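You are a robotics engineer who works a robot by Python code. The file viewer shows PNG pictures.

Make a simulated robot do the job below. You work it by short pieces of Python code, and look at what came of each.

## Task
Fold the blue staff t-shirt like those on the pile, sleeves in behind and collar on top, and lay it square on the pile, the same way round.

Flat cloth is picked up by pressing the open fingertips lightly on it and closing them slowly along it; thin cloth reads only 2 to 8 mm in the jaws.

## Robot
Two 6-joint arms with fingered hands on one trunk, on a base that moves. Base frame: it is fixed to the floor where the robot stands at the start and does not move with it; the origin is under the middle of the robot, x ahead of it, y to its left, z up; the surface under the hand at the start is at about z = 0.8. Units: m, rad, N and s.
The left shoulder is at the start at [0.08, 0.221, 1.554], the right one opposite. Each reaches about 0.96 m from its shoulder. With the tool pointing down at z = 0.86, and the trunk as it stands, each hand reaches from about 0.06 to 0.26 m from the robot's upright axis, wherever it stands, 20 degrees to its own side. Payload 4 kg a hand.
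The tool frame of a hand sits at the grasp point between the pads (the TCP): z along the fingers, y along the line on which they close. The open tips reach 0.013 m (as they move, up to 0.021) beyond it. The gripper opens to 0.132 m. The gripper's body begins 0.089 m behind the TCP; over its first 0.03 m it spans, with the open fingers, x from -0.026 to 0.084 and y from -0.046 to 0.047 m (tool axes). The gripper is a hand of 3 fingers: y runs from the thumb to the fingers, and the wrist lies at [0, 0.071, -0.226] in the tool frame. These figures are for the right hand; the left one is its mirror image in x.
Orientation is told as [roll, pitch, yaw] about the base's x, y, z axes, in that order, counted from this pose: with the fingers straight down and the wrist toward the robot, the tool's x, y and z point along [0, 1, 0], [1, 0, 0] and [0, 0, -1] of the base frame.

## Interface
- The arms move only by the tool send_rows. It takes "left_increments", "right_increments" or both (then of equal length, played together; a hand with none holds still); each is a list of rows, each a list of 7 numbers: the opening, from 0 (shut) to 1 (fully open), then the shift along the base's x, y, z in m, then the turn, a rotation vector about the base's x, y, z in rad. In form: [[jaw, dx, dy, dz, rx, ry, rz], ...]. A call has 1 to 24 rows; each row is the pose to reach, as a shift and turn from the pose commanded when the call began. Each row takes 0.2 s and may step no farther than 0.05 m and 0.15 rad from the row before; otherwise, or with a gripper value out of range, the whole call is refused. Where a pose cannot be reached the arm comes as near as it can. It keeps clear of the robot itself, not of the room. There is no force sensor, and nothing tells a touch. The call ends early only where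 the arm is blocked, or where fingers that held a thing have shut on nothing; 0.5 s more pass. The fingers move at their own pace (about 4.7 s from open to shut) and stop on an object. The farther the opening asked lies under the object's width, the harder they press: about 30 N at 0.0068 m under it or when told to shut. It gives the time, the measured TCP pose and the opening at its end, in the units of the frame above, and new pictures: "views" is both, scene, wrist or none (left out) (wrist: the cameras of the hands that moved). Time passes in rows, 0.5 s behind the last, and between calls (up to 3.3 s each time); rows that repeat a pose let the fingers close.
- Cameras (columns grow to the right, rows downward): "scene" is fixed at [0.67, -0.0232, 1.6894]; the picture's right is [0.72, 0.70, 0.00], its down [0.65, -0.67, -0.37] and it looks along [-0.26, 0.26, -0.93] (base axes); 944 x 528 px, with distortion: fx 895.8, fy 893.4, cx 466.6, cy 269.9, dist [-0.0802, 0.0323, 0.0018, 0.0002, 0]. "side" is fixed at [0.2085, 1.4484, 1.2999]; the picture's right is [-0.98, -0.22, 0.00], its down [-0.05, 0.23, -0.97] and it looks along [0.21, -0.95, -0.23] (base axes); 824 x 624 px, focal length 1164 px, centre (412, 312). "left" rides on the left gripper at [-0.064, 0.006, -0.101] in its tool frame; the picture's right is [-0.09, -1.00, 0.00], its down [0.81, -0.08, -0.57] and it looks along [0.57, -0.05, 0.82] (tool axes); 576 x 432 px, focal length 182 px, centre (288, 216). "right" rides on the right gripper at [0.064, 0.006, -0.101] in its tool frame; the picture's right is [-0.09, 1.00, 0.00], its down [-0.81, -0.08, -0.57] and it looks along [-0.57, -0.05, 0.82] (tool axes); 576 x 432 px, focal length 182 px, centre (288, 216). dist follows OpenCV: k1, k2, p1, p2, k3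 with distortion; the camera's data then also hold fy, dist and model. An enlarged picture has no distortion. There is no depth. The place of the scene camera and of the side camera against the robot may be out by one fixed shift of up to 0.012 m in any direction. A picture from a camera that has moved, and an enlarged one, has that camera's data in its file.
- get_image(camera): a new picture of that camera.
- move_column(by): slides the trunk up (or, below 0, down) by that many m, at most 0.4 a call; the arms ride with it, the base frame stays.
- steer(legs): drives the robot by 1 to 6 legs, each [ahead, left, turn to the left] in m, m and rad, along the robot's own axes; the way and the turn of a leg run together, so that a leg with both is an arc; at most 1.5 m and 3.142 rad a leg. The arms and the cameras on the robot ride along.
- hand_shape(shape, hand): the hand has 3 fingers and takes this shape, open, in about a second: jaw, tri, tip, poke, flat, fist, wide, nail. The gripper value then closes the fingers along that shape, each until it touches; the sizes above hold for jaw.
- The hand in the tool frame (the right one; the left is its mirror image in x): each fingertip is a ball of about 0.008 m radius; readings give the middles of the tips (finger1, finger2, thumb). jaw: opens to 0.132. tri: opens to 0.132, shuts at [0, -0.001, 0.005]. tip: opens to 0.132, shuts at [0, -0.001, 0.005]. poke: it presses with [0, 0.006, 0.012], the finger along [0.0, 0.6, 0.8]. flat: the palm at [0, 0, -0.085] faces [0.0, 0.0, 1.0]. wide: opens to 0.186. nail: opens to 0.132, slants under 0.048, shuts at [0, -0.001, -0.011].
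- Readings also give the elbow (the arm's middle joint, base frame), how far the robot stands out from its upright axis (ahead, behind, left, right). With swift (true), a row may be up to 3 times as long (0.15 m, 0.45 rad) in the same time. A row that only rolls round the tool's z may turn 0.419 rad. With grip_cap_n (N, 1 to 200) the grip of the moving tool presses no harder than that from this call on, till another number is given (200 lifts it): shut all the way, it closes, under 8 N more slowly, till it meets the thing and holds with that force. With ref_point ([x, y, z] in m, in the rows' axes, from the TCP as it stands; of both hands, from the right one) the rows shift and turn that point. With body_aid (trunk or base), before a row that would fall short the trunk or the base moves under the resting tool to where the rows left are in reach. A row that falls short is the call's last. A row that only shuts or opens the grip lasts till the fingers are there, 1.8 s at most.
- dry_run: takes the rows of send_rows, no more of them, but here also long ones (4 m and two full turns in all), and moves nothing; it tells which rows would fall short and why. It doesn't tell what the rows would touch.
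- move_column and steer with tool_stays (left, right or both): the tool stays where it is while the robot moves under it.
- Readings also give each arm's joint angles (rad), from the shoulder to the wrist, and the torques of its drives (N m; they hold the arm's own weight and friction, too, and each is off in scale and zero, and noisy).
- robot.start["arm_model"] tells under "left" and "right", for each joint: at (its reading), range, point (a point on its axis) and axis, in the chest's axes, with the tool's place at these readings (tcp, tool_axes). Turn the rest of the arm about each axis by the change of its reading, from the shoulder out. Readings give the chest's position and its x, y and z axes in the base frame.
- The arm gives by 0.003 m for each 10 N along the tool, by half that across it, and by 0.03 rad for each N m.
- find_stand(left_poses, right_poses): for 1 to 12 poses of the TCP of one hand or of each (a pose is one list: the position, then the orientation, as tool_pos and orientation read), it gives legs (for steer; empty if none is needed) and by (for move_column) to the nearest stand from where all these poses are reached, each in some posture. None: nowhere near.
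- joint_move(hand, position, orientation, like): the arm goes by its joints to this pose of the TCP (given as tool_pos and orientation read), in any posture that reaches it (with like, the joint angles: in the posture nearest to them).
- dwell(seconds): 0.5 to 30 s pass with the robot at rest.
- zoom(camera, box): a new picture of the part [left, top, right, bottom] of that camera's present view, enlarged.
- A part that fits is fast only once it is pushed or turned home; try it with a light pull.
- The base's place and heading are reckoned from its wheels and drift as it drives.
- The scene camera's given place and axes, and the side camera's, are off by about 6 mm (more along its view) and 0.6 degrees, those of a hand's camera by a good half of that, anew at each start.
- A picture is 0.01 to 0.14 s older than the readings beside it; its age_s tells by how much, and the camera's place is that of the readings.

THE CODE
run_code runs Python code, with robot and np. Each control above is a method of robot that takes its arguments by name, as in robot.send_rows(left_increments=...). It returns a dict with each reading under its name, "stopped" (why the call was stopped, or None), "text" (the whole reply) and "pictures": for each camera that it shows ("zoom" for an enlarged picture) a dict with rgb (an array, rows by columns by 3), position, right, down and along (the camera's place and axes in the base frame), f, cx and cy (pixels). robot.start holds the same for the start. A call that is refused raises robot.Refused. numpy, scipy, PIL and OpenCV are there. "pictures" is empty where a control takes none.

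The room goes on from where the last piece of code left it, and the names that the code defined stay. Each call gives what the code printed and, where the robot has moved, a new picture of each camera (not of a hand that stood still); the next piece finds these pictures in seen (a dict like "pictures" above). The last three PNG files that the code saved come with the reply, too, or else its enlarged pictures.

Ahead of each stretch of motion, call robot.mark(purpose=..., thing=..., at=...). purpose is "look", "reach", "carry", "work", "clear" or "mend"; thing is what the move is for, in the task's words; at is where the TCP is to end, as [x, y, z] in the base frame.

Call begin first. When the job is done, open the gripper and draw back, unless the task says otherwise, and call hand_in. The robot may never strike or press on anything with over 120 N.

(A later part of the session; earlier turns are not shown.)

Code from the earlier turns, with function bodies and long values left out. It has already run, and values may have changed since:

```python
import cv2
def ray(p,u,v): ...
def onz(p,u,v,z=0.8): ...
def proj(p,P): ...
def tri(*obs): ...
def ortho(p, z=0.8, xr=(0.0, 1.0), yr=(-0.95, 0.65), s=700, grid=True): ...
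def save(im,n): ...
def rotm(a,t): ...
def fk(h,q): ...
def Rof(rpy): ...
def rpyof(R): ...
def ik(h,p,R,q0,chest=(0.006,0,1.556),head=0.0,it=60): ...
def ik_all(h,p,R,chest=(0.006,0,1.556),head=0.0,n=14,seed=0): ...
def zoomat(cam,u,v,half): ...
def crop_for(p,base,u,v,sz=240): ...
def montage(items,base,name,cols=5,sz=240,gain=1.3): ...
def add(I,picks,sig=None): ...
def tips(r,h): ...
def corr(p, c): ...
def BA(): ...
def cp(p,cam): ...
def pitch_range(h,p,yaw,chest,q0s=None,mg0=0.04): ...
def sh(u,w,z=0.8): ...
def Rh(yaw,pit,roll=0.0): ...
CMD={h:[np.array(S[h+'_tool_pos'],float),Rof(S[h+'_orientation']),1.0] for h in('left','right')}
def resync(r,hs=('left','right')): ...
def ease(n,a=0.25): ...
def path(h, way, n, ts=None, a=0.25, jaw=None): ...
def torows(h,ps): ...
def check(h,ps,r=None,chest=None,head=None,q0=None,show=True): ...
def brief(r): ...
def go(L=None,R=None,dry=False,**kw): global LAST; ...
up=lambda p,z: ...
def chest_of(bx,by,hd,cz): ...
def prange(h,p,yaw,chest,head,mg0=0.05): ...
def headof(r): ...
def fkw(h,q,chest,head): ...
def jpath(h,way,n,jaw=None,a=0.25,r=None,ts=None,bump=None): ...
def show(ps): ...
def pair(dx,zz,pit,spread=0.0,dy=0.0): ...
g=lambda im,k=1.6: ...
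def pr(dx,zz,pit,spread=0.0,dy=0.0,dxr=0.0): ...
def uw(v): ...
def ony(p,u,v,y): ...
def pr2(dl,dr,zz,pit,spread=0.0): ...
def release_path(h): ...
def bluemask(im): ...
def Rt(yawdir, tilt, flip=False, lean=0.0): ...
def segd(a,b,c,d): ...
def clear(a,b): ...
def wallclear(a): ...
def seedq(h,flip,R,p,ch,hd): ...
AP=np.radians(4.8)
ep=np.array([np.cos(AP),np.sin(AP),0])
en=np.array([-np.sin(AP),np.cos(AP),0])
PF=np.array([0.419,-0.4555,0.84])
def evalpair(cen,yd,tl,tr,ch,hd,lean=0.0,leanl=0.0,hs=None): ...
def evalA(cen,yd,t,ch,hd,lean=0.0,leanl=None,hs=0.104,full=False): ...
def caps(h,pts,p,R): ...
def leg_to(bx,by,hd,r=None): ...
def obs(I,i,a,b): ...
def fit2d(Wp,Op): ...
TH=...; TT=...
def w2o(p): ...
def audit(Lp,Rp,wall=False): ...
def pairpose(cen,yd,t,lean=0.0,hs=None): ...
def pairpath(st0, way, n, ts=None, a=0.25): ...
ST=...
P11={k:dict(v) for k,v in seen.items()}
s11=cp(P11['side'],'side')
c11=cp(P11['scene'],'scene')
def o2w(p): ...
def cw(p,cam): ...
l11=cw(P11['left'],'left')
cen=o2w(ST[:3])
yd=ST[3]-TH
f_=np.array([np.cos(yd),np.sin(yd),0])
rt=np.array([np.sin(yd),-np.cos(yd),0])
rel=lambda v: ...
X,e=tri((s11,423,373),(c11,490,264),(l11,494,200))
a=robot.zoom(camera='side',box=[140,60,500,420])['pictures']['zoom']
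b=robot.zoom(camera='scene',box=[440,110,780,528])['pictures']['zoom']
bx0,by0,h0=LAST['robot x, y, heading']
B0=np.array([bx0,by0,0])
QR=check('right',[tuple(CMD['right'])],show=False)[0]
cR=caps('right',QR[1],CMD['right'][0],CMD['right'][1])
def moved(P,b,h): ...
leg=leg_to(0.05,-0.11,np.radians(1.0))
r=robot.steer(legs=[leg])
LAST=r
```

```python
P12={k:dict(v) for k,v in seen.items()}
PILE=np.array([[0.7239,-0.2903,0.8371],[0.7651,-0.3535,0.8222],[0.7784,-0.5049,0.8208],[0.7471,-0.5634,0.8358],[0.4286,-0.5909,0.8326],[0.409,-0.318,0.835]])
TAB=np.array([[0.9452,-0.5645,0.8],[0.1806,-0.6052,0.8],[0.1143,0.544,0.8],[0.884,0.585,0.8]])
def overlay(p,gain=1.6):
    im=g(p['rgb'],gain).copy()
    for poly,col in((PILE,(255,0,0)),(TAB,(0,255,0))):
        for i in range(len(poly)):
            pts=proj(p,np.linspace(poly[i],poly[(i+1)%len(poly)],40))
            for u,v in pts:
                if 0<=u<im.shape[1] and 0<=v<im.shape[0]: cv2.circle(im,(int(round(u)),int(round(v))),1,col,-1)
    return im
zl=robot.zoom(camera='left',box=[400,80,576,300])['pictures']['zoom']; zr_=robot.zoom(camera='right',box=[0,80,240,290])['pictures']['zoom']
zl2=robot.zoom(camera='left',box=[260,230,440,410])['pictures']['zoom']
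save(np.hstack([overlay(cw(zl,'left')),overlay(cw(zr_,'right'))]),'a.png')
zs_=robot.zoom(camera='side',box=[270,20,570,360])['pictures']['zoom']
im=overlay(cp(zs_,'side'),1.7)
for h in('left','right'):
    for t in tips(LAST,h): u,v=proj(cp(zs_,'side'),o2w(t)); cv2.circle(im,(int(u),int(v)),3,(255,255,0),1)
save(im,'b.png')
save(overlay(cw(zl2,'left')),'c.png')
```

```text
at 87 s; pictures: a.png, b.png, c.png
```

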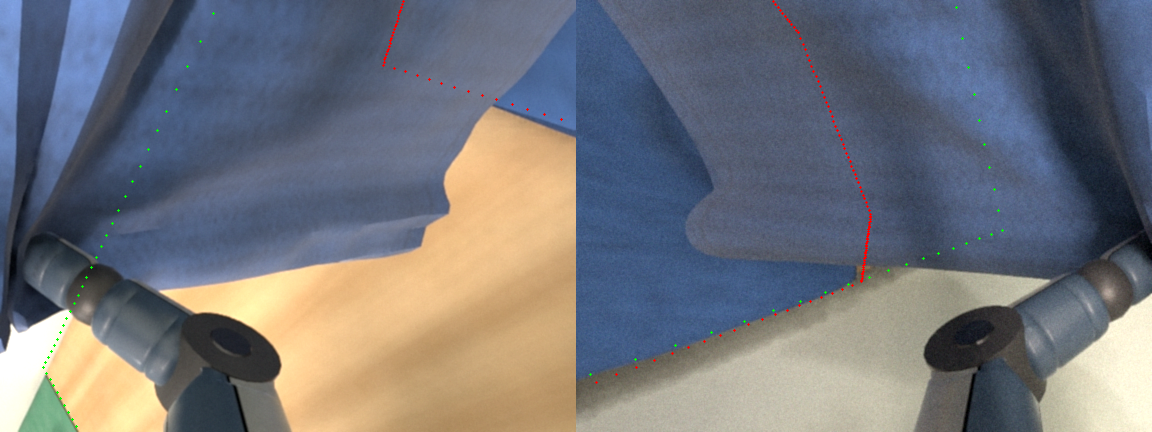

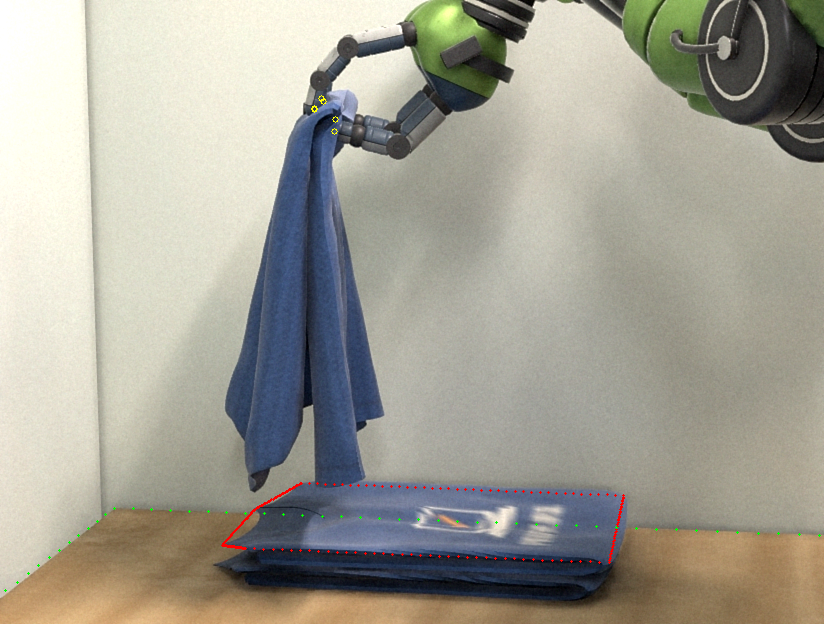

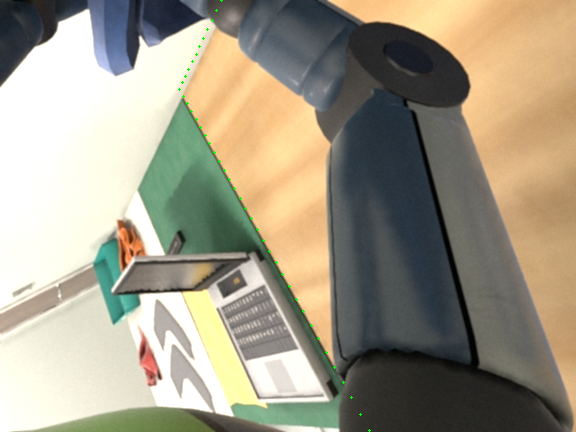

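```python
CM=(CMD['left'][0]+CMD['right'][0])/2; dv=CMD['right'][0]-CMD['left'][0]; HS=np.linalg.norm(dv[:2])/2; YP=np.arctan2(dv[1],dv[0])+np.pi/2
ST=[*CM,YP,-1.104,0,HS]; print(ST)
def lay(d,zz,t,lat=0.0,lean=0.06,dyaw=0.0):
    p=w2o(PF+ep*d+en*lat); return [p[0],p[1],zz,AP+TH+dyaw,t,lean,HS]
way=[lay(0.34,1.19,-1.08,0.012,0.04,0.02),lay(0.385,1.155,-1.04)]
Lp,Rp=pairpath(ST,way,14,a=0.4); audit(Lp,Rp,True); d=go(Lp,Rp,dry=True)
if 'short' not in d['text']:
    robot.mark(purpose='carry',thing='blue staff t-shirt',at=[round(float(v),3) for v in Rp[-1][0]])
    r=go(Lp,Rp); ST=way[-1]
    zs_=robot.zoom(camera='side',box=[230,50,560,370])['pictures']['zoom']; save(overlay(cp(zs_,'side'),1.7),'b.png')
    zl=robot.zoom(camera='left',box=[336,0,576,260])['pictures']['zoom']; zr_=robot.zoom(camera='right',box=[0,0,260,280])['pictures']['zoom']
    save(np.hstack([overlay(cw(zl,'left')),overlay(cw(zr_,'right'))]),'a.png')
```

```text
[np.float64(0.66125), np.float64(-0.3614), np.float64(1.2055500000000001), np.float64(0.22748365602036258), -1.104, 0, np.float64(0.10397880793700223)]
left 0.23 0.25 0.27 0.30 0.35 0.40 0.45 0.51 0.57 0.64 0.66 0.55 0.47 0.43
right 0.22 0.23 0.24 0.25 0.27 0.30 0.32 0.35 0.38 0.42 0.45 0.47 0.48 0.49
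clear [0.036, 0.036, 0.036, 0.036, 0.036, 0.036, 0.036, 0.036, 0.036, 0.036, 0.036, 0.037, 0.037, 0.037]
lowest tip [1.188, 1.188, 1.188, 1.187, 1.185, 1.183, 1.179, 1.175, 1.169, 1.16, 1.151, 1.144, 1.139, 1.138]
wall [0.069, 0.066, 0.062, 0.056, 0.05, 0.043, 0.038, 0.034, 0.032, 0.031, 0.03, 0.03, 0.03, 0.03]
every row is in reach
left fingertips at the last pose, as now bent (base frame): [[0.807, -0.34, 1.165], [0.806, -0.316, 1.164], [0.79, -0.329, 1.147]]
right fingertips at the last pose, as now bent (base frame): [[0.818, -0.523, 1.163], [0.82, -0.547, 1.164], [0.806, -0.536, 1.147]]
t 91.6 stopped None chest [0.0581, -0.1138, 1.5853] base [0.0531, -0.112, 0.019]
left [0.7952, -0.3277, 1.1551] [-0.063, -1.044, 0.08] gap 0.0145 err [0.0001 0.0014 0.0001]
   tips [[-0.0114, 0.0139, 0.0054], [0.0117, 0.0132, 0.0043], [-0.0003, -0.0089, -0.0005]] 
   q [-0.73, 0.942, 0.0, 0.552, -0.223, -1.218, 0.794] tau [-0.31, 24.62, -0.15, 8.15, -0.49, 0.46, -0.11]
right [0.8108, -0.5354, 1.1545] [-0.063, -1.045, 0.077] gap 0.0145 err [ 0.0003  0.0011 -0.0005]
   tips [[0.0124, 0.0106, 0.0025], [-0.0125, 0.0126, 0.0042], [0.0, -0.0084, 0.002]] 
   q [0.389, 0.489, 0.0, 1.367, 0.105, -1.518, -0.391] tau [1.49, 16.1, -0.55, 4.31, -0.01, 0.27, 0.16]
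at 92 s; pictures: scene, right, left, side, b.png, a.png
```

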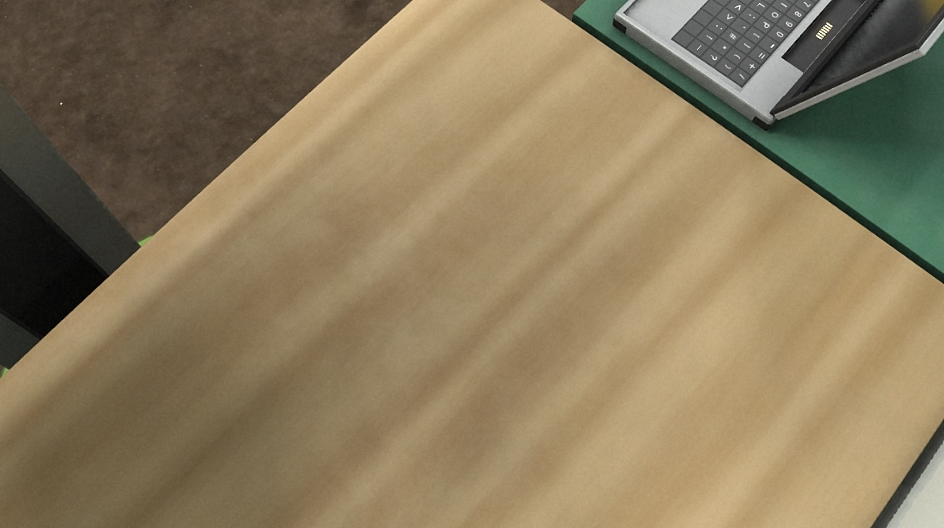

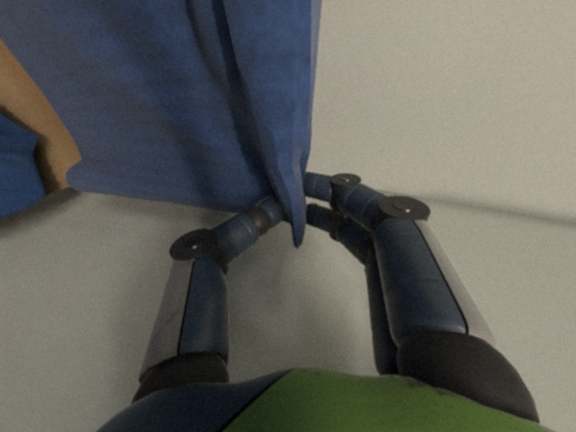

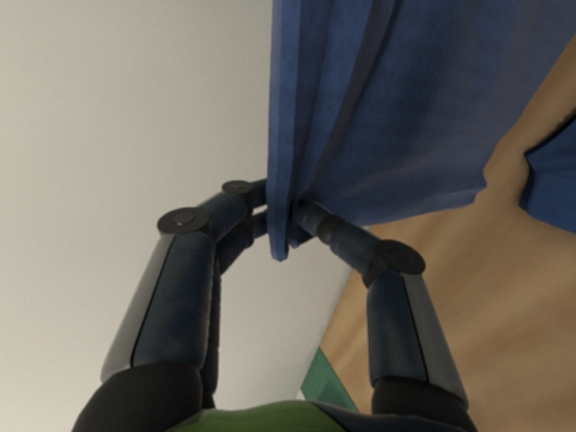

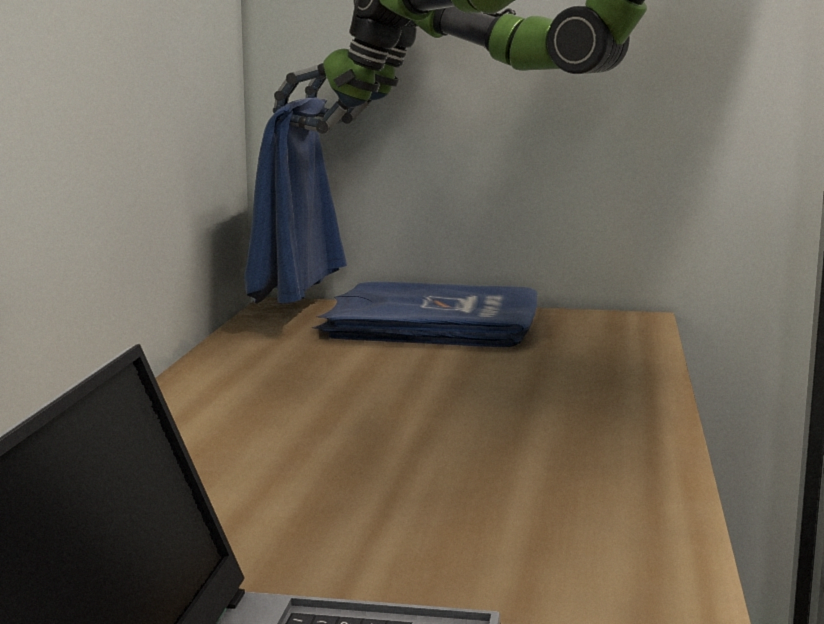

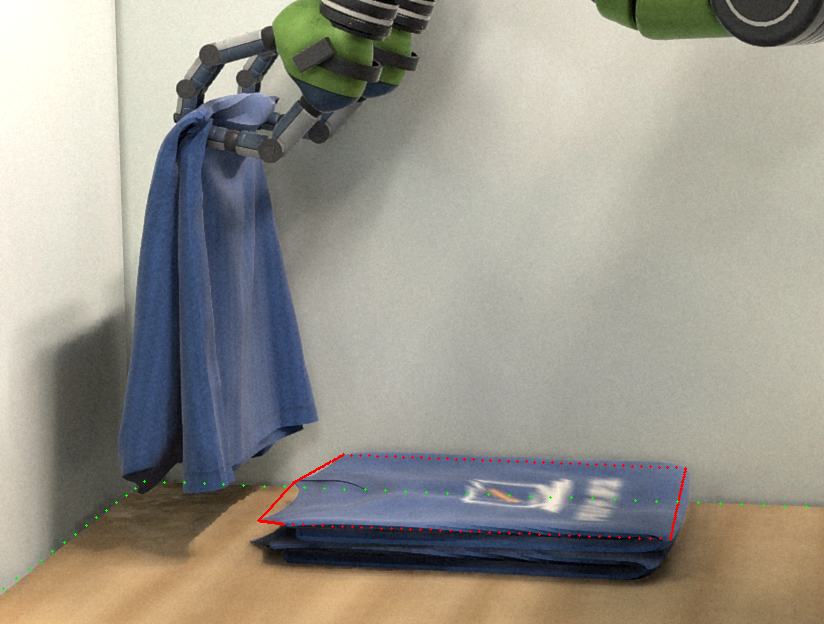

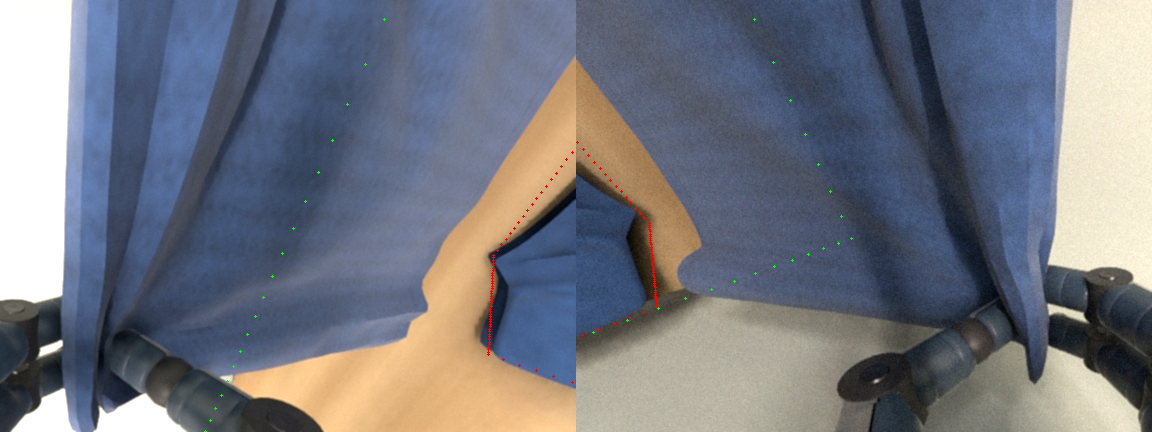

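```python
P13={k:dict(v) for k,v in seen.items()}
I13=montage([('neck+y','left',526,154),('sh+y','left',523,203),('hemL','left',478,198),('neck-y','right',38,137),('sh-y','right',45,194),('hemR','right',68,178),('hemL','side',300,298),('hemR','side',345,264)],P13,'m1.png',cols=4,sz=300,gain=2.0)
def dl(v): v=np.asarray(v)-PF; return (round(float(v@ep),4),round(float(v@en),4),round(float(v[2]+PF[2]),4))
print([dl(p) for p in PILE])
for h in('left','right'): print(h,dl(o2w(LAST[h+'_tool_pos'])))
```

```text
[(0.3177, 0.1391, 0.8371), (0.3534, 0.0727, 0.8222), (0.354, -0.0793, 0.8208), (0.3179, -0.135, 0.8358), (-0.0018, -0.1357, 0.8326), (0.0015, 0.1379, 0.835)]
left (0.3852, 0.1053, 1.1551)
right (0.3854, -0.103, 1.1545)
at 92 s; pictures: m1.png
```

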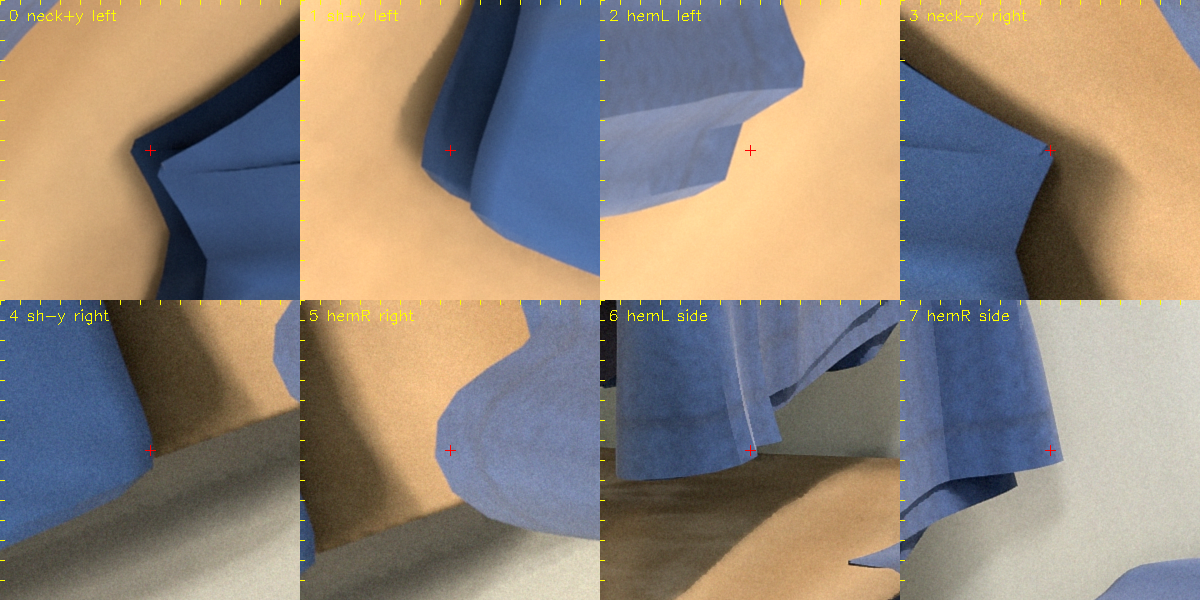

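```python
def ob(I,i,a,b):
    lab,cam,p,x0,y0=I[i]; return (cw(p,cam),x0+a,y0+b)
print('neck+y',dl(onz(*ob(I13,0,159,170),0.8222)),'sh+y',dl(onz(*ob(I13,1,171,208),0.8371)))
print('neck-y',dl(onz(*ob(I13,3,153,152),0.8208)),'sh-y',dl(onz(*ob(I13,4,153,167),0.8358)))
for n,a,b in[('hemL corner',ob(I13,2,125,181),ob(I13,6,158,156)),('hemL bump',ob(I13,2,203,80),ob(I13,6,181,141)),('hemR',ob(I13,5,136,150),ob(I13,7,162,160))]:
    X,e=tri(a,b); print(n,dl(X),e)
print('outer hem L',dl(onz(*ob(I13,2,60,203),0.86)),'outer hem R',dl(onz(*ob(I13,5,200,222),0.865)))
s13=cp(P13['side'],'side')
def onlat(p,u,v,lat):
    o,d=ray(p,u,v); return o+d*(lat-(o-PF)@en)/(d@en)
print('collar: neck',dl(onlat(s13,257,303,0.077)),'shoulder',dl(onlat(s13,249,296,0.125)),'flap side',dl(onlat(s13,278,302,0.135)))
```

```text
neck+y (0.3501, 0.0768, 0.8222) sh+y (0.3155, 0.1372, 0.8371)
neck-y (0.3522, -0.0704, 0.8208) sh-y (0.3148, -0.1304, 0.8358)
hemL corner (0.361, 0.1403, 0.8679) [0.0011, 0.0011]
hemL bump (0.3605, 0.1152, 0.8662) [0.0011, 0.0011]
hemR (0.3374, -0.1099, 0.8726) [0.0014, 0.0014]
outer hem L (0.3691, 0.1523, 0.86) outer hem R (0.3392, -0.1279, 0.865)
collar: neck (0.4529, 0.077, 0.8436) shoulder (0.4525, 0.125, 0.8666) flap side (0.4019, 0.135, 0.8606)
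at 92 s; pictures: none, as the robot has not moved
```

```python
way=[lay(0.352,1.123,-1.0,-0.003,0.06,0.07),lay(0.305,1.108,-0.96,-0.003,0.06,0.06),lay(0.21,1.05,-0.88,0.0,0.06,0.03)]
Lp,Rp=pairpath(ST,way,12,a=0.25); audit(Lp,Rp,True); d=go(Lp,Rp,dry=True)
def look():
    zs_=robot.zoom(camera='side',box=[270,130,590,372])['pictures']['zoom']; save(overlay(cp(zs_,'side'),1.7),'b.png'); return zs_
if 'short' not in d['text']:
    robot.mark(purpose='carry',thing='blue staff t-shirt',at=[round(float(v),3) for v in w2o(up(PF+ep*0.037-en*0.1,0.868))])
    r=go(Lp,Rp); ST=way[-1]; zs_=look()
```

```text
left 0.44 0.42 0.44 0.55 0.68 0.63 0.60 0.58 0.57 0.57 0.58 0.58
right 0.49 0.50 0.50 0.48 0.44 0.42 0.40 0.39 0.39 0.40 0.41 0.41
clear [0.037, 0.037, 0.037, 0.037, 0.037, 0.037, 0.037, 0.037, 0.037, 0.037, 0.037, 0.037]
lowest tip [1.134, 1.125, 1.112, 1.102, 1.096, 1.088, 1.079, 1.068, 1.055, 1.043, 1.035, 1.033]
wall [0.028, 0.023, 0.018, 0.016, 0.016, 0.017, 0.018, 0.019, 0.021, 0.022, 0.023, 0.023]
every row is in reach
left fingertips at the last pose, as now bent (base frame): [[0.631, -0.352, 1.058], [0.629, -0.328, 1.056], [0.612, -0.342, 1.043]]
right fingertips at the last pose, as now bent (base frame): [[0.648, -0.535, 1.056], [0.651, -0.559, 1.057], [0.634, -0.549, 1.043]]
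t 95.6 stopped None chest [0.0566, -0.1139, 1.5852] base [0.0531, -0.112, 0.019]
left [0.6175, -0.3414, 1.0507] [-0.061, -0.88, 0.108] gap 0.0144 err [0.     0.0009 0.0007]
   tips [[-0.0123, 0.0128, 0.005], [0.0119, 0.0118, 0.0039], [-0.0008, -0.0098, 0.0009]] 
   q [-0.918, 0.562, 0.0, 1.009, -0.129, -1.433, 0.976] tau [-0.13, 20.02, 0.15, 7.72, -0.41, 0.37, -0.11]
right [0.6393, -0.5486, 1.0502] [-0.063, -0.88, 0.108] gap 0.0143 err [0.0002 0.0005 0.0002]
   tips [[0.0124, 0.0098, 0.0027], [-0.0122, 0.0107, 0.0045], [0.0, -0.01, 0.0014]] 
   q [0.541, 0.131, 0.0, 1.642, 0.068, -1.597, -0.583] tau [1.58, 10.32, -0.63, 4.03, -0.03, 0.13, 0.06]
at 96 s; pictures: scene, right, left, side, b.png
```

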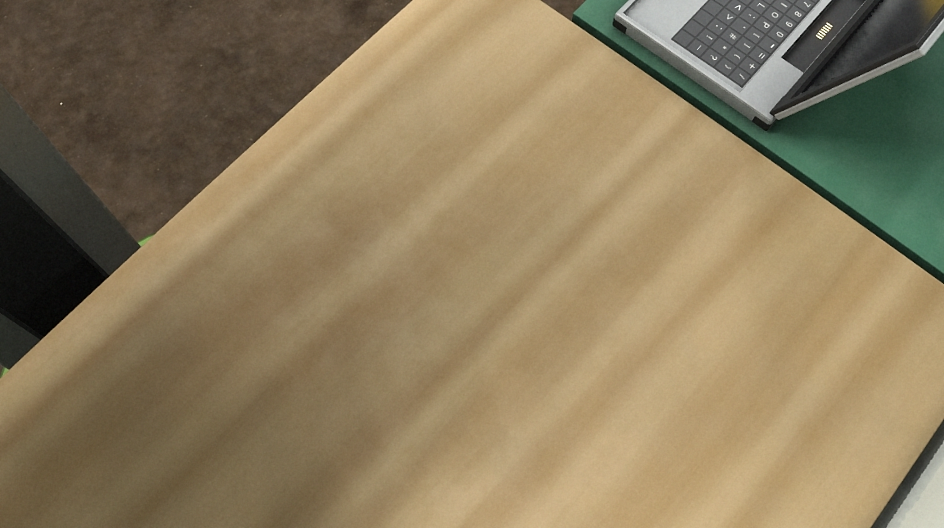

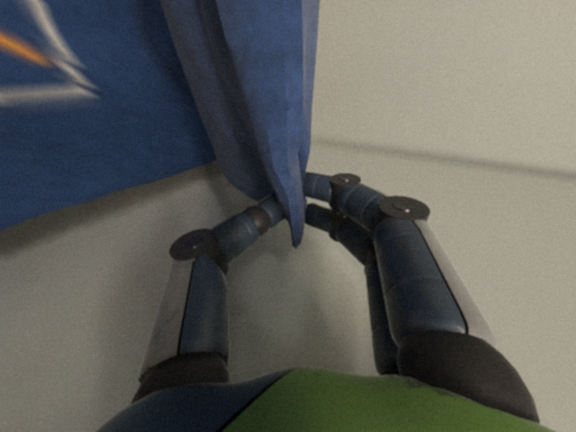

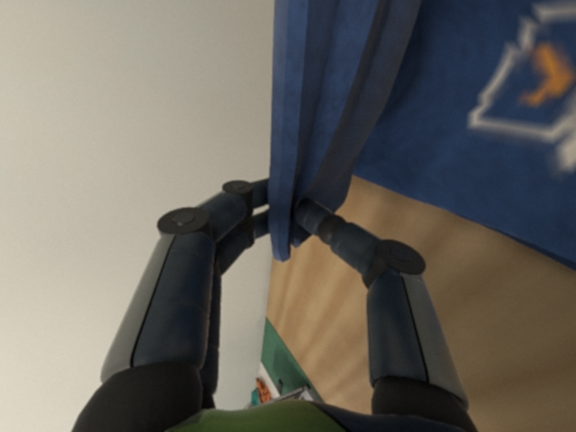

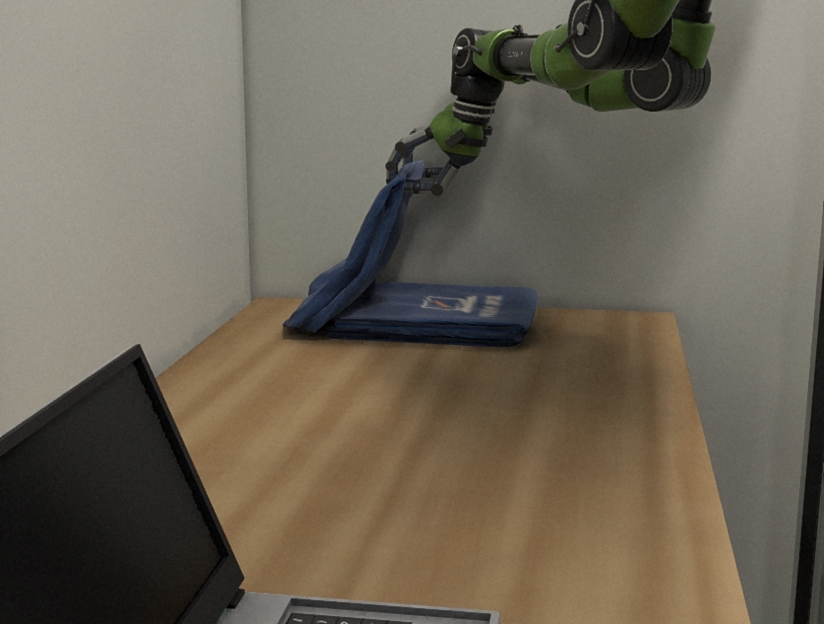

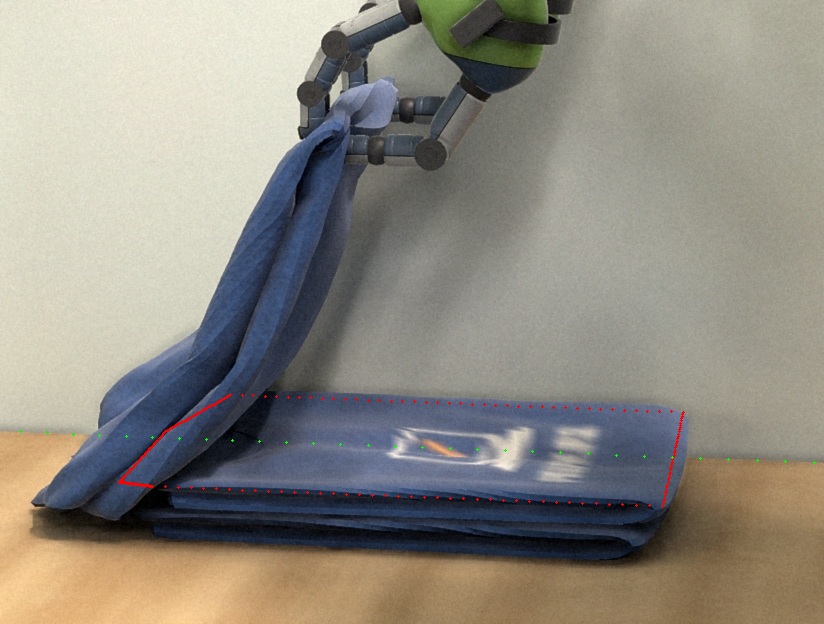

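```python
way=[lay(0.145,1.037,-0.84,0.0,0.06,0.015),lay(0.095,0.985,-0.78,0.001,0.06,0.005),lay(0.066,0.935,-0.72,0.002,0.06,0.0)]
Lp,Rp=pairpath(ST,way,12,a=0.25); audit(Lp,Rp,True); d=go(Lp,Rp,dry=True)
if 'short' not in d['text']:
    r=go(Lp,Rp); ST=way[-1]; zs_=look()
    P14={c:robot.get_image(camera=c)['pictures'][c] for c in('left','right')}
    save(np.hstack([overlay(cw(P14['left'],'left')),overlay(cw(P14['right'],'right'))]),'a.png')
```

```text
left 0.57 0.55 0.53 0.51 0.51 0.52 0.55 0.59 0.62 0.66 0.68 0.69
right 0.40 0.39 0.38 0.37 0.37 0.39 0.42 0.45 0.48 0.51 0.53 0.53
clear [0.037, 0.037, 0.037, 0.037, 0.037, 0.037, 0.037, 0.037, 0.037, 0.037, 0.037, 0.037]
lowest tip [1.033, 1.032, 1.028, 1.023, 1.015, 1.0, 0.982, 0.965, 0.947, 0.931, 0.921, 0.918]
wall [0.023, 0.023, 0.023, 0.024, 0.024, 0.025, 0.025, 0.026, 0.026, 0.026, 0.027, 0.027]
every row is in reach
left fingertips at the last pose, as now bent (base frame): [[0.49, -0.361, 0.941], [0.489, -0.337, 0.94], [0.47, -0.35, 0.928]]
right fingertips at the last pose, as now bent (base frame): [[0.501, -0.545, 0.939], [0.504, -0.568, 0.94], [0.485, -0.558, 0.928]]
t 98.5 stopped None chest [0.0554, -0.1135, 1.5853] base [0.0531, -0.112, 0.019]
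left [0.4767, -0.3493, 0.9357] [-0.063, -0.721, 0.073] gap 0.0144 err [-0.0001  0.0014  0.0007]
   tips [[-0.0123, 0.0128, 0.005], [0.0123, 0.0121, 0.0042], [-0.0008, -0.0098, 0.0009]] 
   q [-1.082, 0.422, 0.0, 0.944, -0.002, -1.312, 1.1] tau [-0.87, 17.22, 0.03, 7.04, -0.14, 0.27, -0.1]
right [0.4921, -0.5571, 0.9351] [-0.063, -0.719, 0.078] gap 0.0141 err [-0.0001  0.001   0.0001]
   tips [[0.0124, 0.0098, 0.0027], [-0.0122, 0.0107, 0.0045], [0.0, -0.01, 0.0014]] 
   q [0.717, -0.105, 0.0, 1.623, -0.019, -1.468, -0.74] tau [1.12, 6.51, -0.65, 3.61, -0.09, 0.06, 0.01]
at 99 s; pictures: scene, right, left, side, b.png, a.png
```

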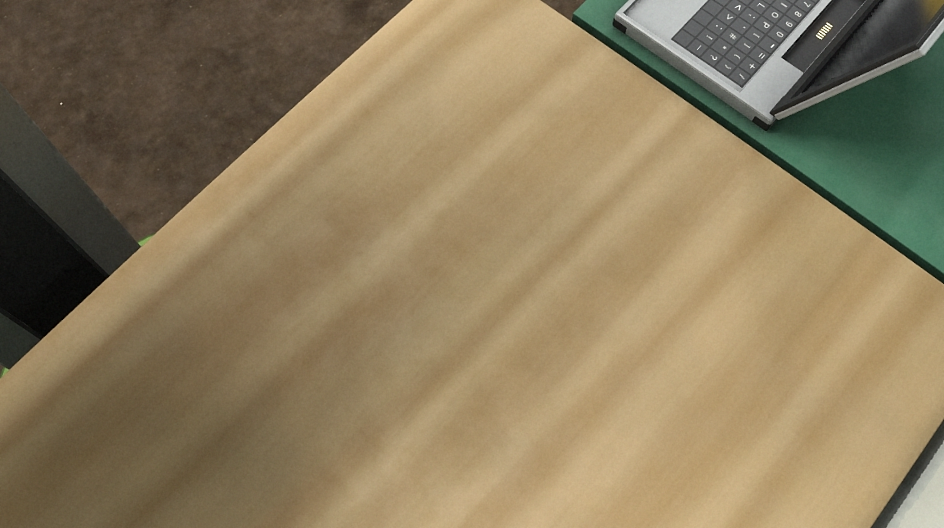

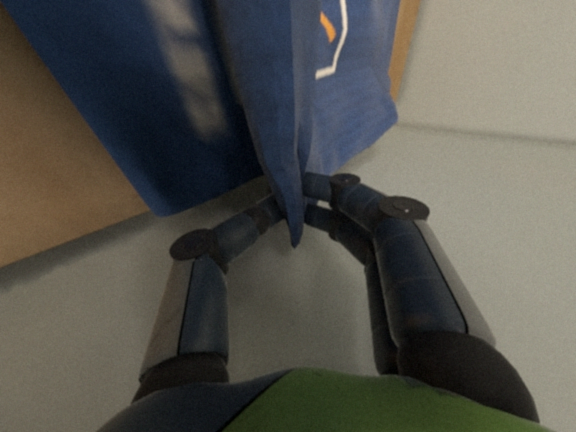

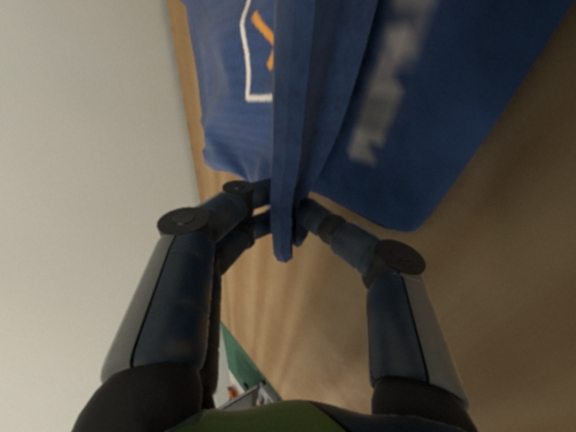

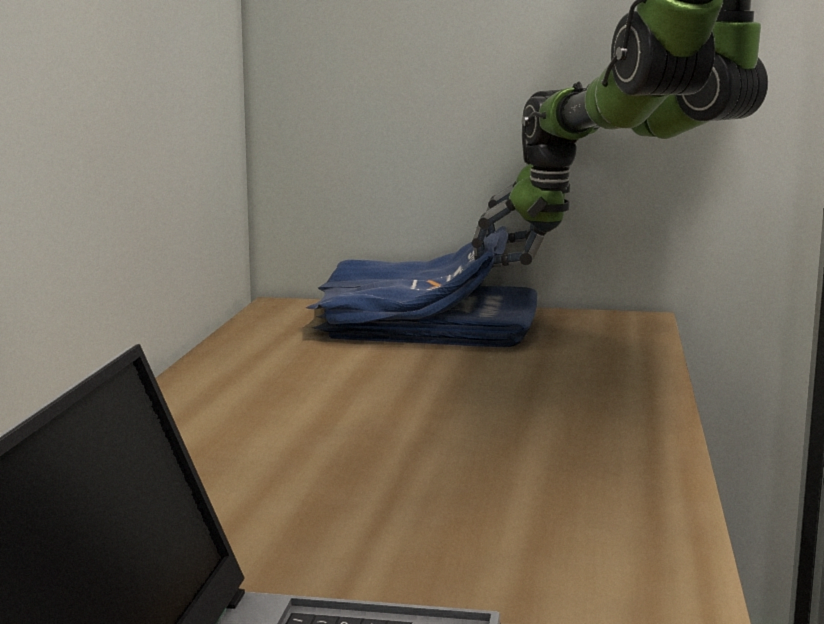

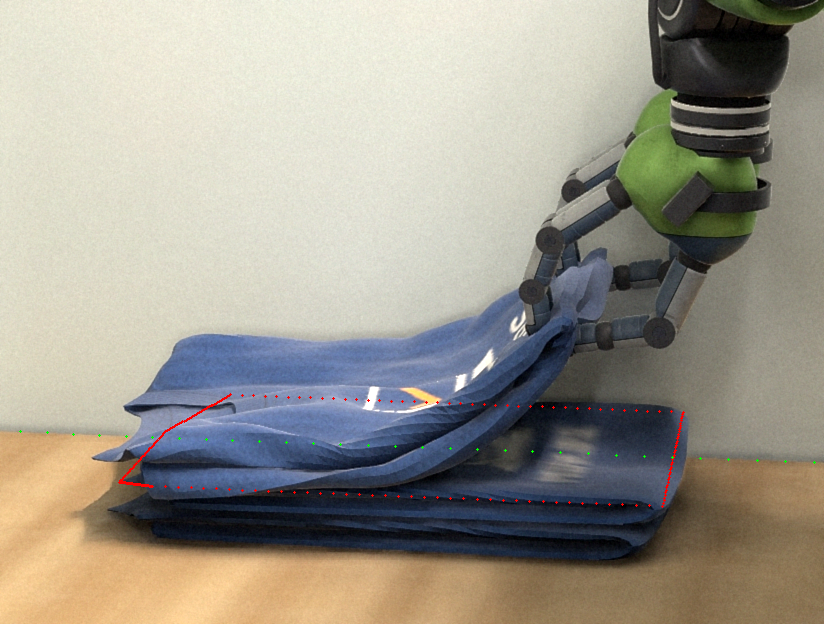

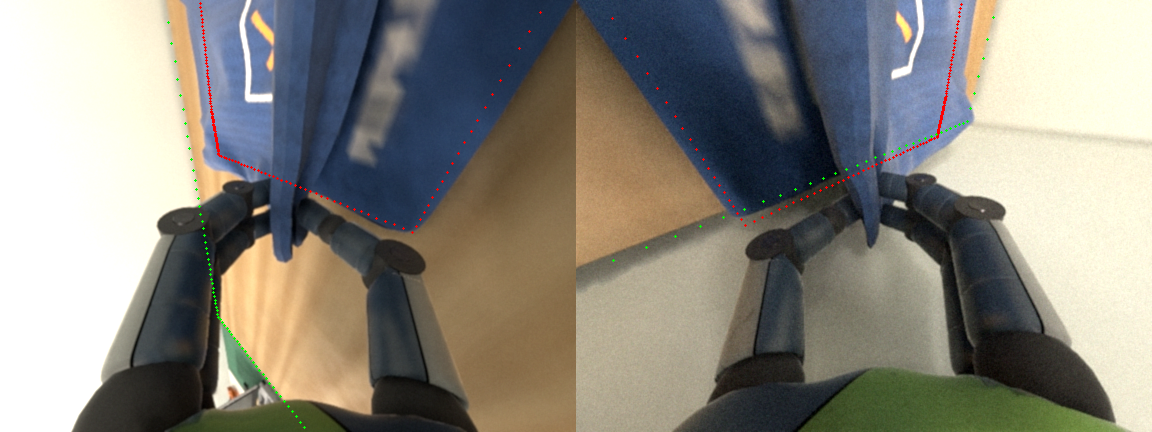

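```python
zq=cp(zs_,'side'); l14=cw(P14['left'],'left'); r14=cw(P14['right'],'right')
X,e=tri((zq,180,338),(r14,397,119)); print('right shoulder',dl(X),e)
X,e=tri((zq,143,462),(l14,205,162)); print('left shoulder',dl(X),e)
print('neck L',dl(onlat(zq,91,458,0.08)),'neck R',dl(onlat(zq,124,407,-0.073)))
print('hem L',dl(onlat(zq,148,497,0.14)))
print('pile fold corners',dl(onz(l14,415,230,0.833)),dl(onz(r14,160,216,0.833)))
print('pile side edges',dl(onz(l14,330,200,0.835)),dl(onz(r14,240,186,0.835)))
print('pile fold edge',dl(onz(l14,500,115,0.828)),dl(onz(r14,70,105,0.828)))
print('print corners',dl(onz(l14,246,101,0.865)),dl(onz(r14,336,70,0.865)))
a=robot.zoom(camera='left',box=[160,60,460,285])['pictures']['zoom']; b=robot.zoom(camera='right',box=[130,40,430,265])['pictures']['zoom']
save(g(np.hstack([a['rgb'],b['rgb']]),1.9),'a.png')
```

```text
right shoulder (0.3482, -0.1094, 0.8791) [0.0017, 0.0017]
left shoulder (0.3222, 0.1507, 0.8582) [0.0034, 0.0034]
neck L (0.37, 0.08, 0.839) neck R (0.3816, -0.073, 0.8383)
hem L (0.3202, 0.14, 0.8301)
pile fold corners (0.0004, 0.1361, 0.833) (-0.0036, -0.124, 0.833)
pile side edges (0.0872, 0.1395, 0.835) (0.0761, -0.1279, 0.835)
pile fold edge (-0.0091, 0.0429, 0.828) (-0.0103, -0.0376, 0.828)
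print corners (0.1996, 0.051, 0.865) (0.197, -0.0369, 0.865)
at 99 s; pictures: a.png
```

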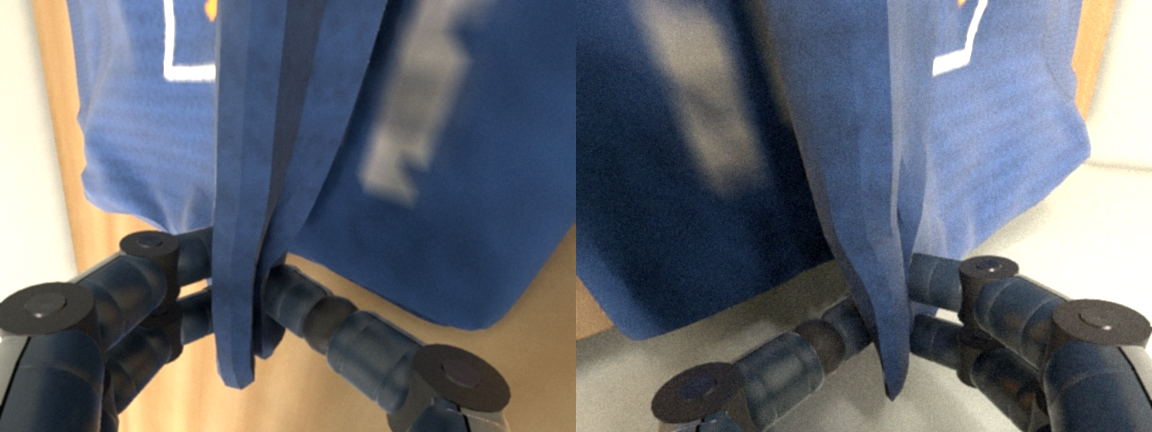

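```python
way=[lay(0.040,0.905,-0.72,0.004,0.06,-0.005),lay(0.025,0.86,-0.72,0.005,0.06,-0.01)]
Lp,Rp=pairpath(ST,way,9,a=0.3); audit(Lp,Rp,True); d=go(Lp,Rp,dry=True)
if 'short' not in d['text']:
    r=go(Lp,Rp); ST=way[-1]
    zs_=robot.zoom(camera='side',box=[290,180,600,380])['pictures']['zoom']; save(overlay(cp(zs_,'side'),1.7),'b.png')
    P15={c:robot.get_image(camera=c)['pictures'][c] for c in('left','right')}
    save(np.hstack([overlay(cw(P15['left'],'left')),overlay(cw(P15['right'],'right'))]),'a.png')
```

```text
left 0.70 0.71 0.74 0.75 0.74 0.69 0.60 0.53 0.50
right 0.54 0.55 0.58 0.62 0.65 0.69 0.73 0.75 0.76
clear [0.037, 0.037, 0.037, 0.037, 0.037, 0.037, 0.037, 0.037, 0.037]
lowest tip [0.916, 0.911, 0.901, 0.89, 0.879, 0.866, 0.854, 0.846, 0.843]
wall [0.027, 0.027, 0.028, 0.029, 0.029, 0.029, 0.03, 0.03, 0.03]
every row is in reach
left fingertips at the last pose, as now bent (base frame): [[0.45, -0.361, 0.866], [0.448, -0.337, 0.864], [0.43, -0.35, 0.853]]
right fingertips at the last pose, as now bent (base frame): [[0.459, -0.545, 0.864], [0.461, -0.569, 0.865], [0.443, -0.558, 0.853]]
t 101.7 stopped None chest [0.055, -0.1136, 1.5853] base [0.0531, -0.112, 0.019]
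left [0.4369, -0.3493, 0.86] [-0.061, -0.723, 0.066] gap 0.0144 err [ 0.0001  0.0013 -0.    ]
   tips [[-0.0117, 0.0134, 0.0039], [0.0123, 0.0121, 0.0042], [-0.0008, -0.0098, 0.0009]] 
   q [-1.152, 0.518, 0.0, 0.538, -0.007, -1.0, 1.166] tau [-0.55, 16.92, -0.13, 5.61, -0.14, 0.22, -0.06]
right [0.4504, -0.5573, 0.8606] [-0.059, -0.719, 0.068] gap 0.0143 err [0.0003 0.0009 0.0006]
   tips [[0.0124, 0.0098, 0.0027], [-0.0122, 0.0107, 0.0045], [0.0, -0.01, 0.0014]] 
   q [0.803, -0.129, 0.0, 1.421, -0.016, -1.241, -0.813] tau [0.78, 4.04, -1.04, 3.56, -0.2, -0.17, 0.1]
at 102 s; pictures: scene, right, left, side, b.png, a.png
```

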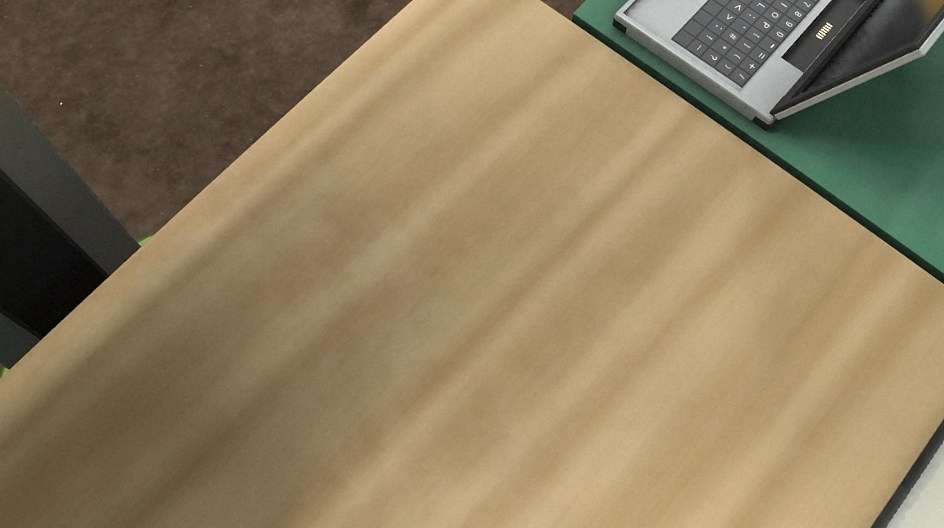

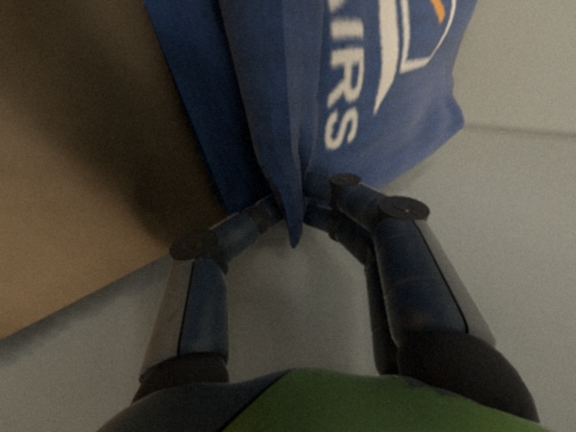

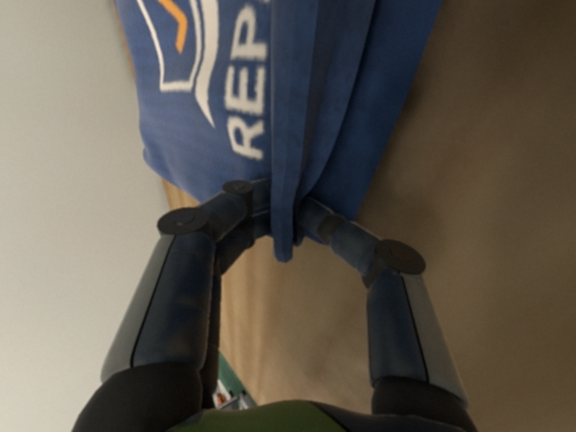

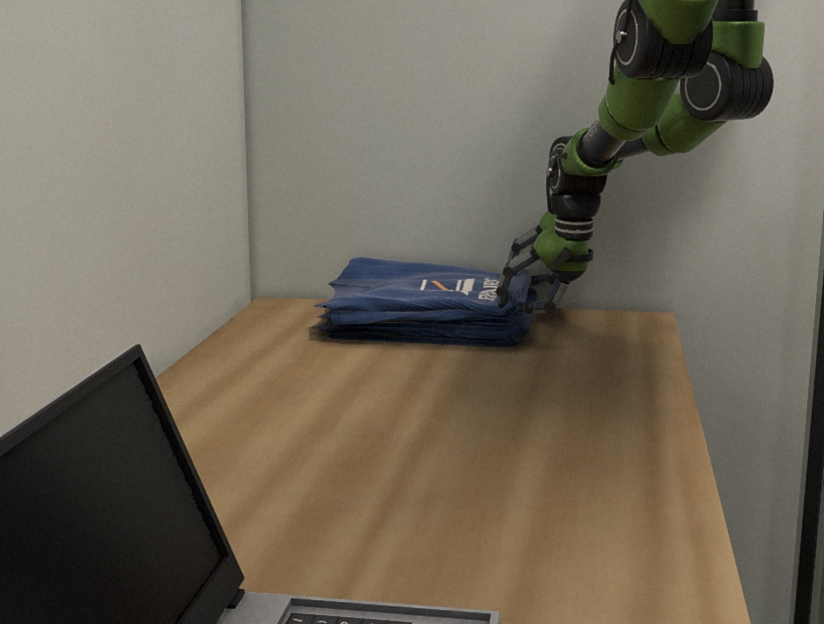

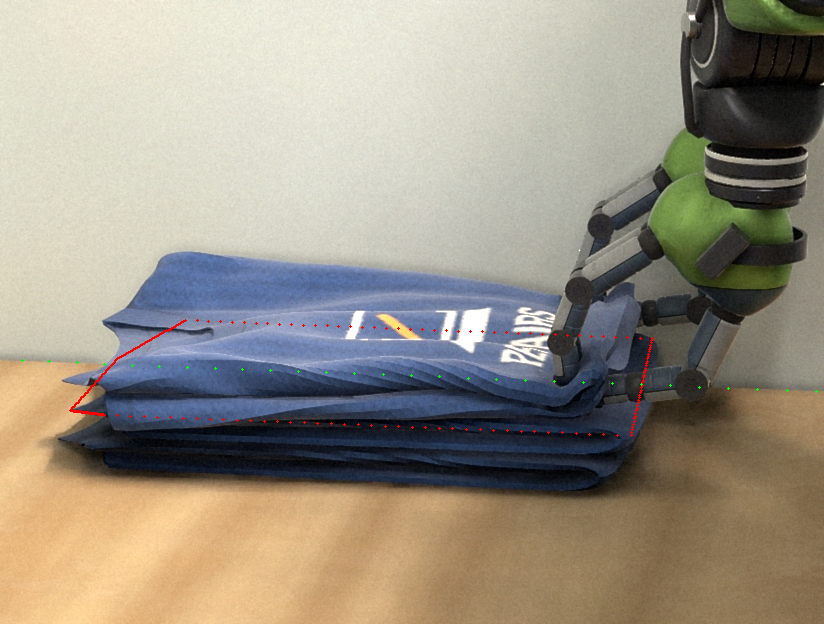

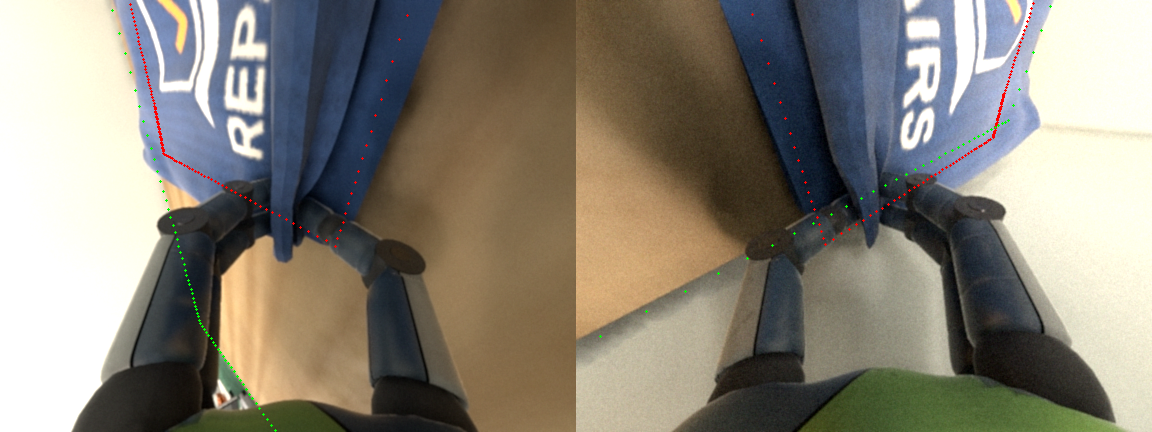

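```python
jw=[0.13,0.17,0.21,0.25,0.29,0.33,0.37,0.41,0.45,0.49,0.53,0.57,0.61,0.65,0.69,0.73]
dd=[-0.002,-0.004,-0.007,-0.011,-0.016,-0.023,-0.031,-0.040,-0.050,-0.060,-0.069,-0.077,-0.084,-0.089,-0.092,-0.093]
dz=[0,0.001,0.0025,0.004,0.0055,0.007,0.009,0.012,0.018,0.028,0.043,0.061,0.079,0.094,0.103,0.106]
la=[0]*8+[0.001,0.004,0.009,0.016,0.024,0.031,0.036,0.038]
Lp=[];Rp=[]
for j,a,b,c in zip(jw,dd,dz,la):
    y=lay(0.025+a,0.86+b,-0.72-b*0.3,0.005+c,0.06,-0.01); l,r_=pairpose(np.array(y[:3]),y[3],y[4],y[5],HS+c*0.5)
    Lp.append((*l,j)); Rp.append((*r_,j))
audit(Lp,Rp,True); d=go(Lp,Rp,dry=True)
if 'short' not in d['text']:
    robot.mark(purpose='clear',thing='blue staff t-shirt',at=[round(float(v),3) for v in Rp[-1][0]])
    r=go(Lp,Rp)
    zs_=robot.zoom(camera='side',box=[290,200,570,380])['pictures']['zoom']; save(g(zs_['rgb'],1.7),'b.png')
    P16={c:robot.get_image(camera=c)['pictures'][c] for c in('left','right')}
    save(np.hstack([overlay(cw(P16['left'],'left')),overlay(cw(P16['right'],'right'))]),'a.png')
```

```text
left 0.50 0.52 0.55 0.58 0.61 0.65 0.66 0.64 0.62 0.61 0.59 0.58 0.56 0.52 0.49 0.48
right 0.76 0.76 0.75 0.75 0.75 0.74 0.74 0.73 0.72 0.70 0.66 0.62 0.57 0.54 0.52 0.51
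clear [0.037, 0.037, 0.037, 0.037, 0.037, 0.037, 0.034, 0.03, 0.026, 0.022, 0.018, 0.014, 0.012, 0.01, 0.009, 0.009]
lowest tip [0.837, 0.837, 0.836, 0.836, 0.836, 0.836, 0.836, 0.837, 0.841, 0.849, 0.863, 0.879, 0.895, 0.908, 0.915, 0.916]
wall [0.03, 0.03, 0.03, 0.03, 0.03, 0.029, 0.029, 0.029, 0.029, 0.031, 0.033, 0.036, 0.04, 0.043, 0.046, 0.047]
every row is in reach
left fingertips at the last pose, as now bent (base frame): [[0.352, -0.311, 0.973], [0.351, -0.287, 0.971], [0.333, -0.3, 0.959]]
right fingertips at the last pose, as now bent (base frame): [[0.365, -0.533, 0.97], [0.367, -0.557, 0.971], [0.349, -0.546, 0.959]]
t 109.0 stopped None chest [0.054, -0.1125, 1.5853] base [0.0531, -0.112, 0.019]
left [0.3395, -0.3004, 0.9659] [-0.068, -0.75, 0.066] gap 0.0983 err [-0.0005  0.0003 -0.0001]
   tips [[-0.0122, 0.0561, 0.0058], [0.0125, 0.0555, 0.0049], [-0.0002, -0.057, 0.0051]] 
   q [-1.326, 0.096, 0.0, 1.478, -0.042, -1.513, 1.335] tau [-1.07, 10.17, -0.19, 7.76, -0.36, 0.2, 0.02]
right [0.3555, -0.5453, 0.9666] [-0.059, -0.752, 0.068] gap 0.0973 err [-0.0002  0.0008  0.0006]
   tips [[0.0118, 0.056, 0.0059], [-0.0119, 0.0546, 0.0055], [-0.0011, -0.0565, 0.0043]] 
   q [1.077, -0.38, 0.0, 1.937, 0.03, -1.491, -1.093] tau [0.93, 0.55, -0.59, 4.05, 0.14, -0.19, -0.03]
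at 109 s; pictures: scene, right, left, side, b.png, a.png
```

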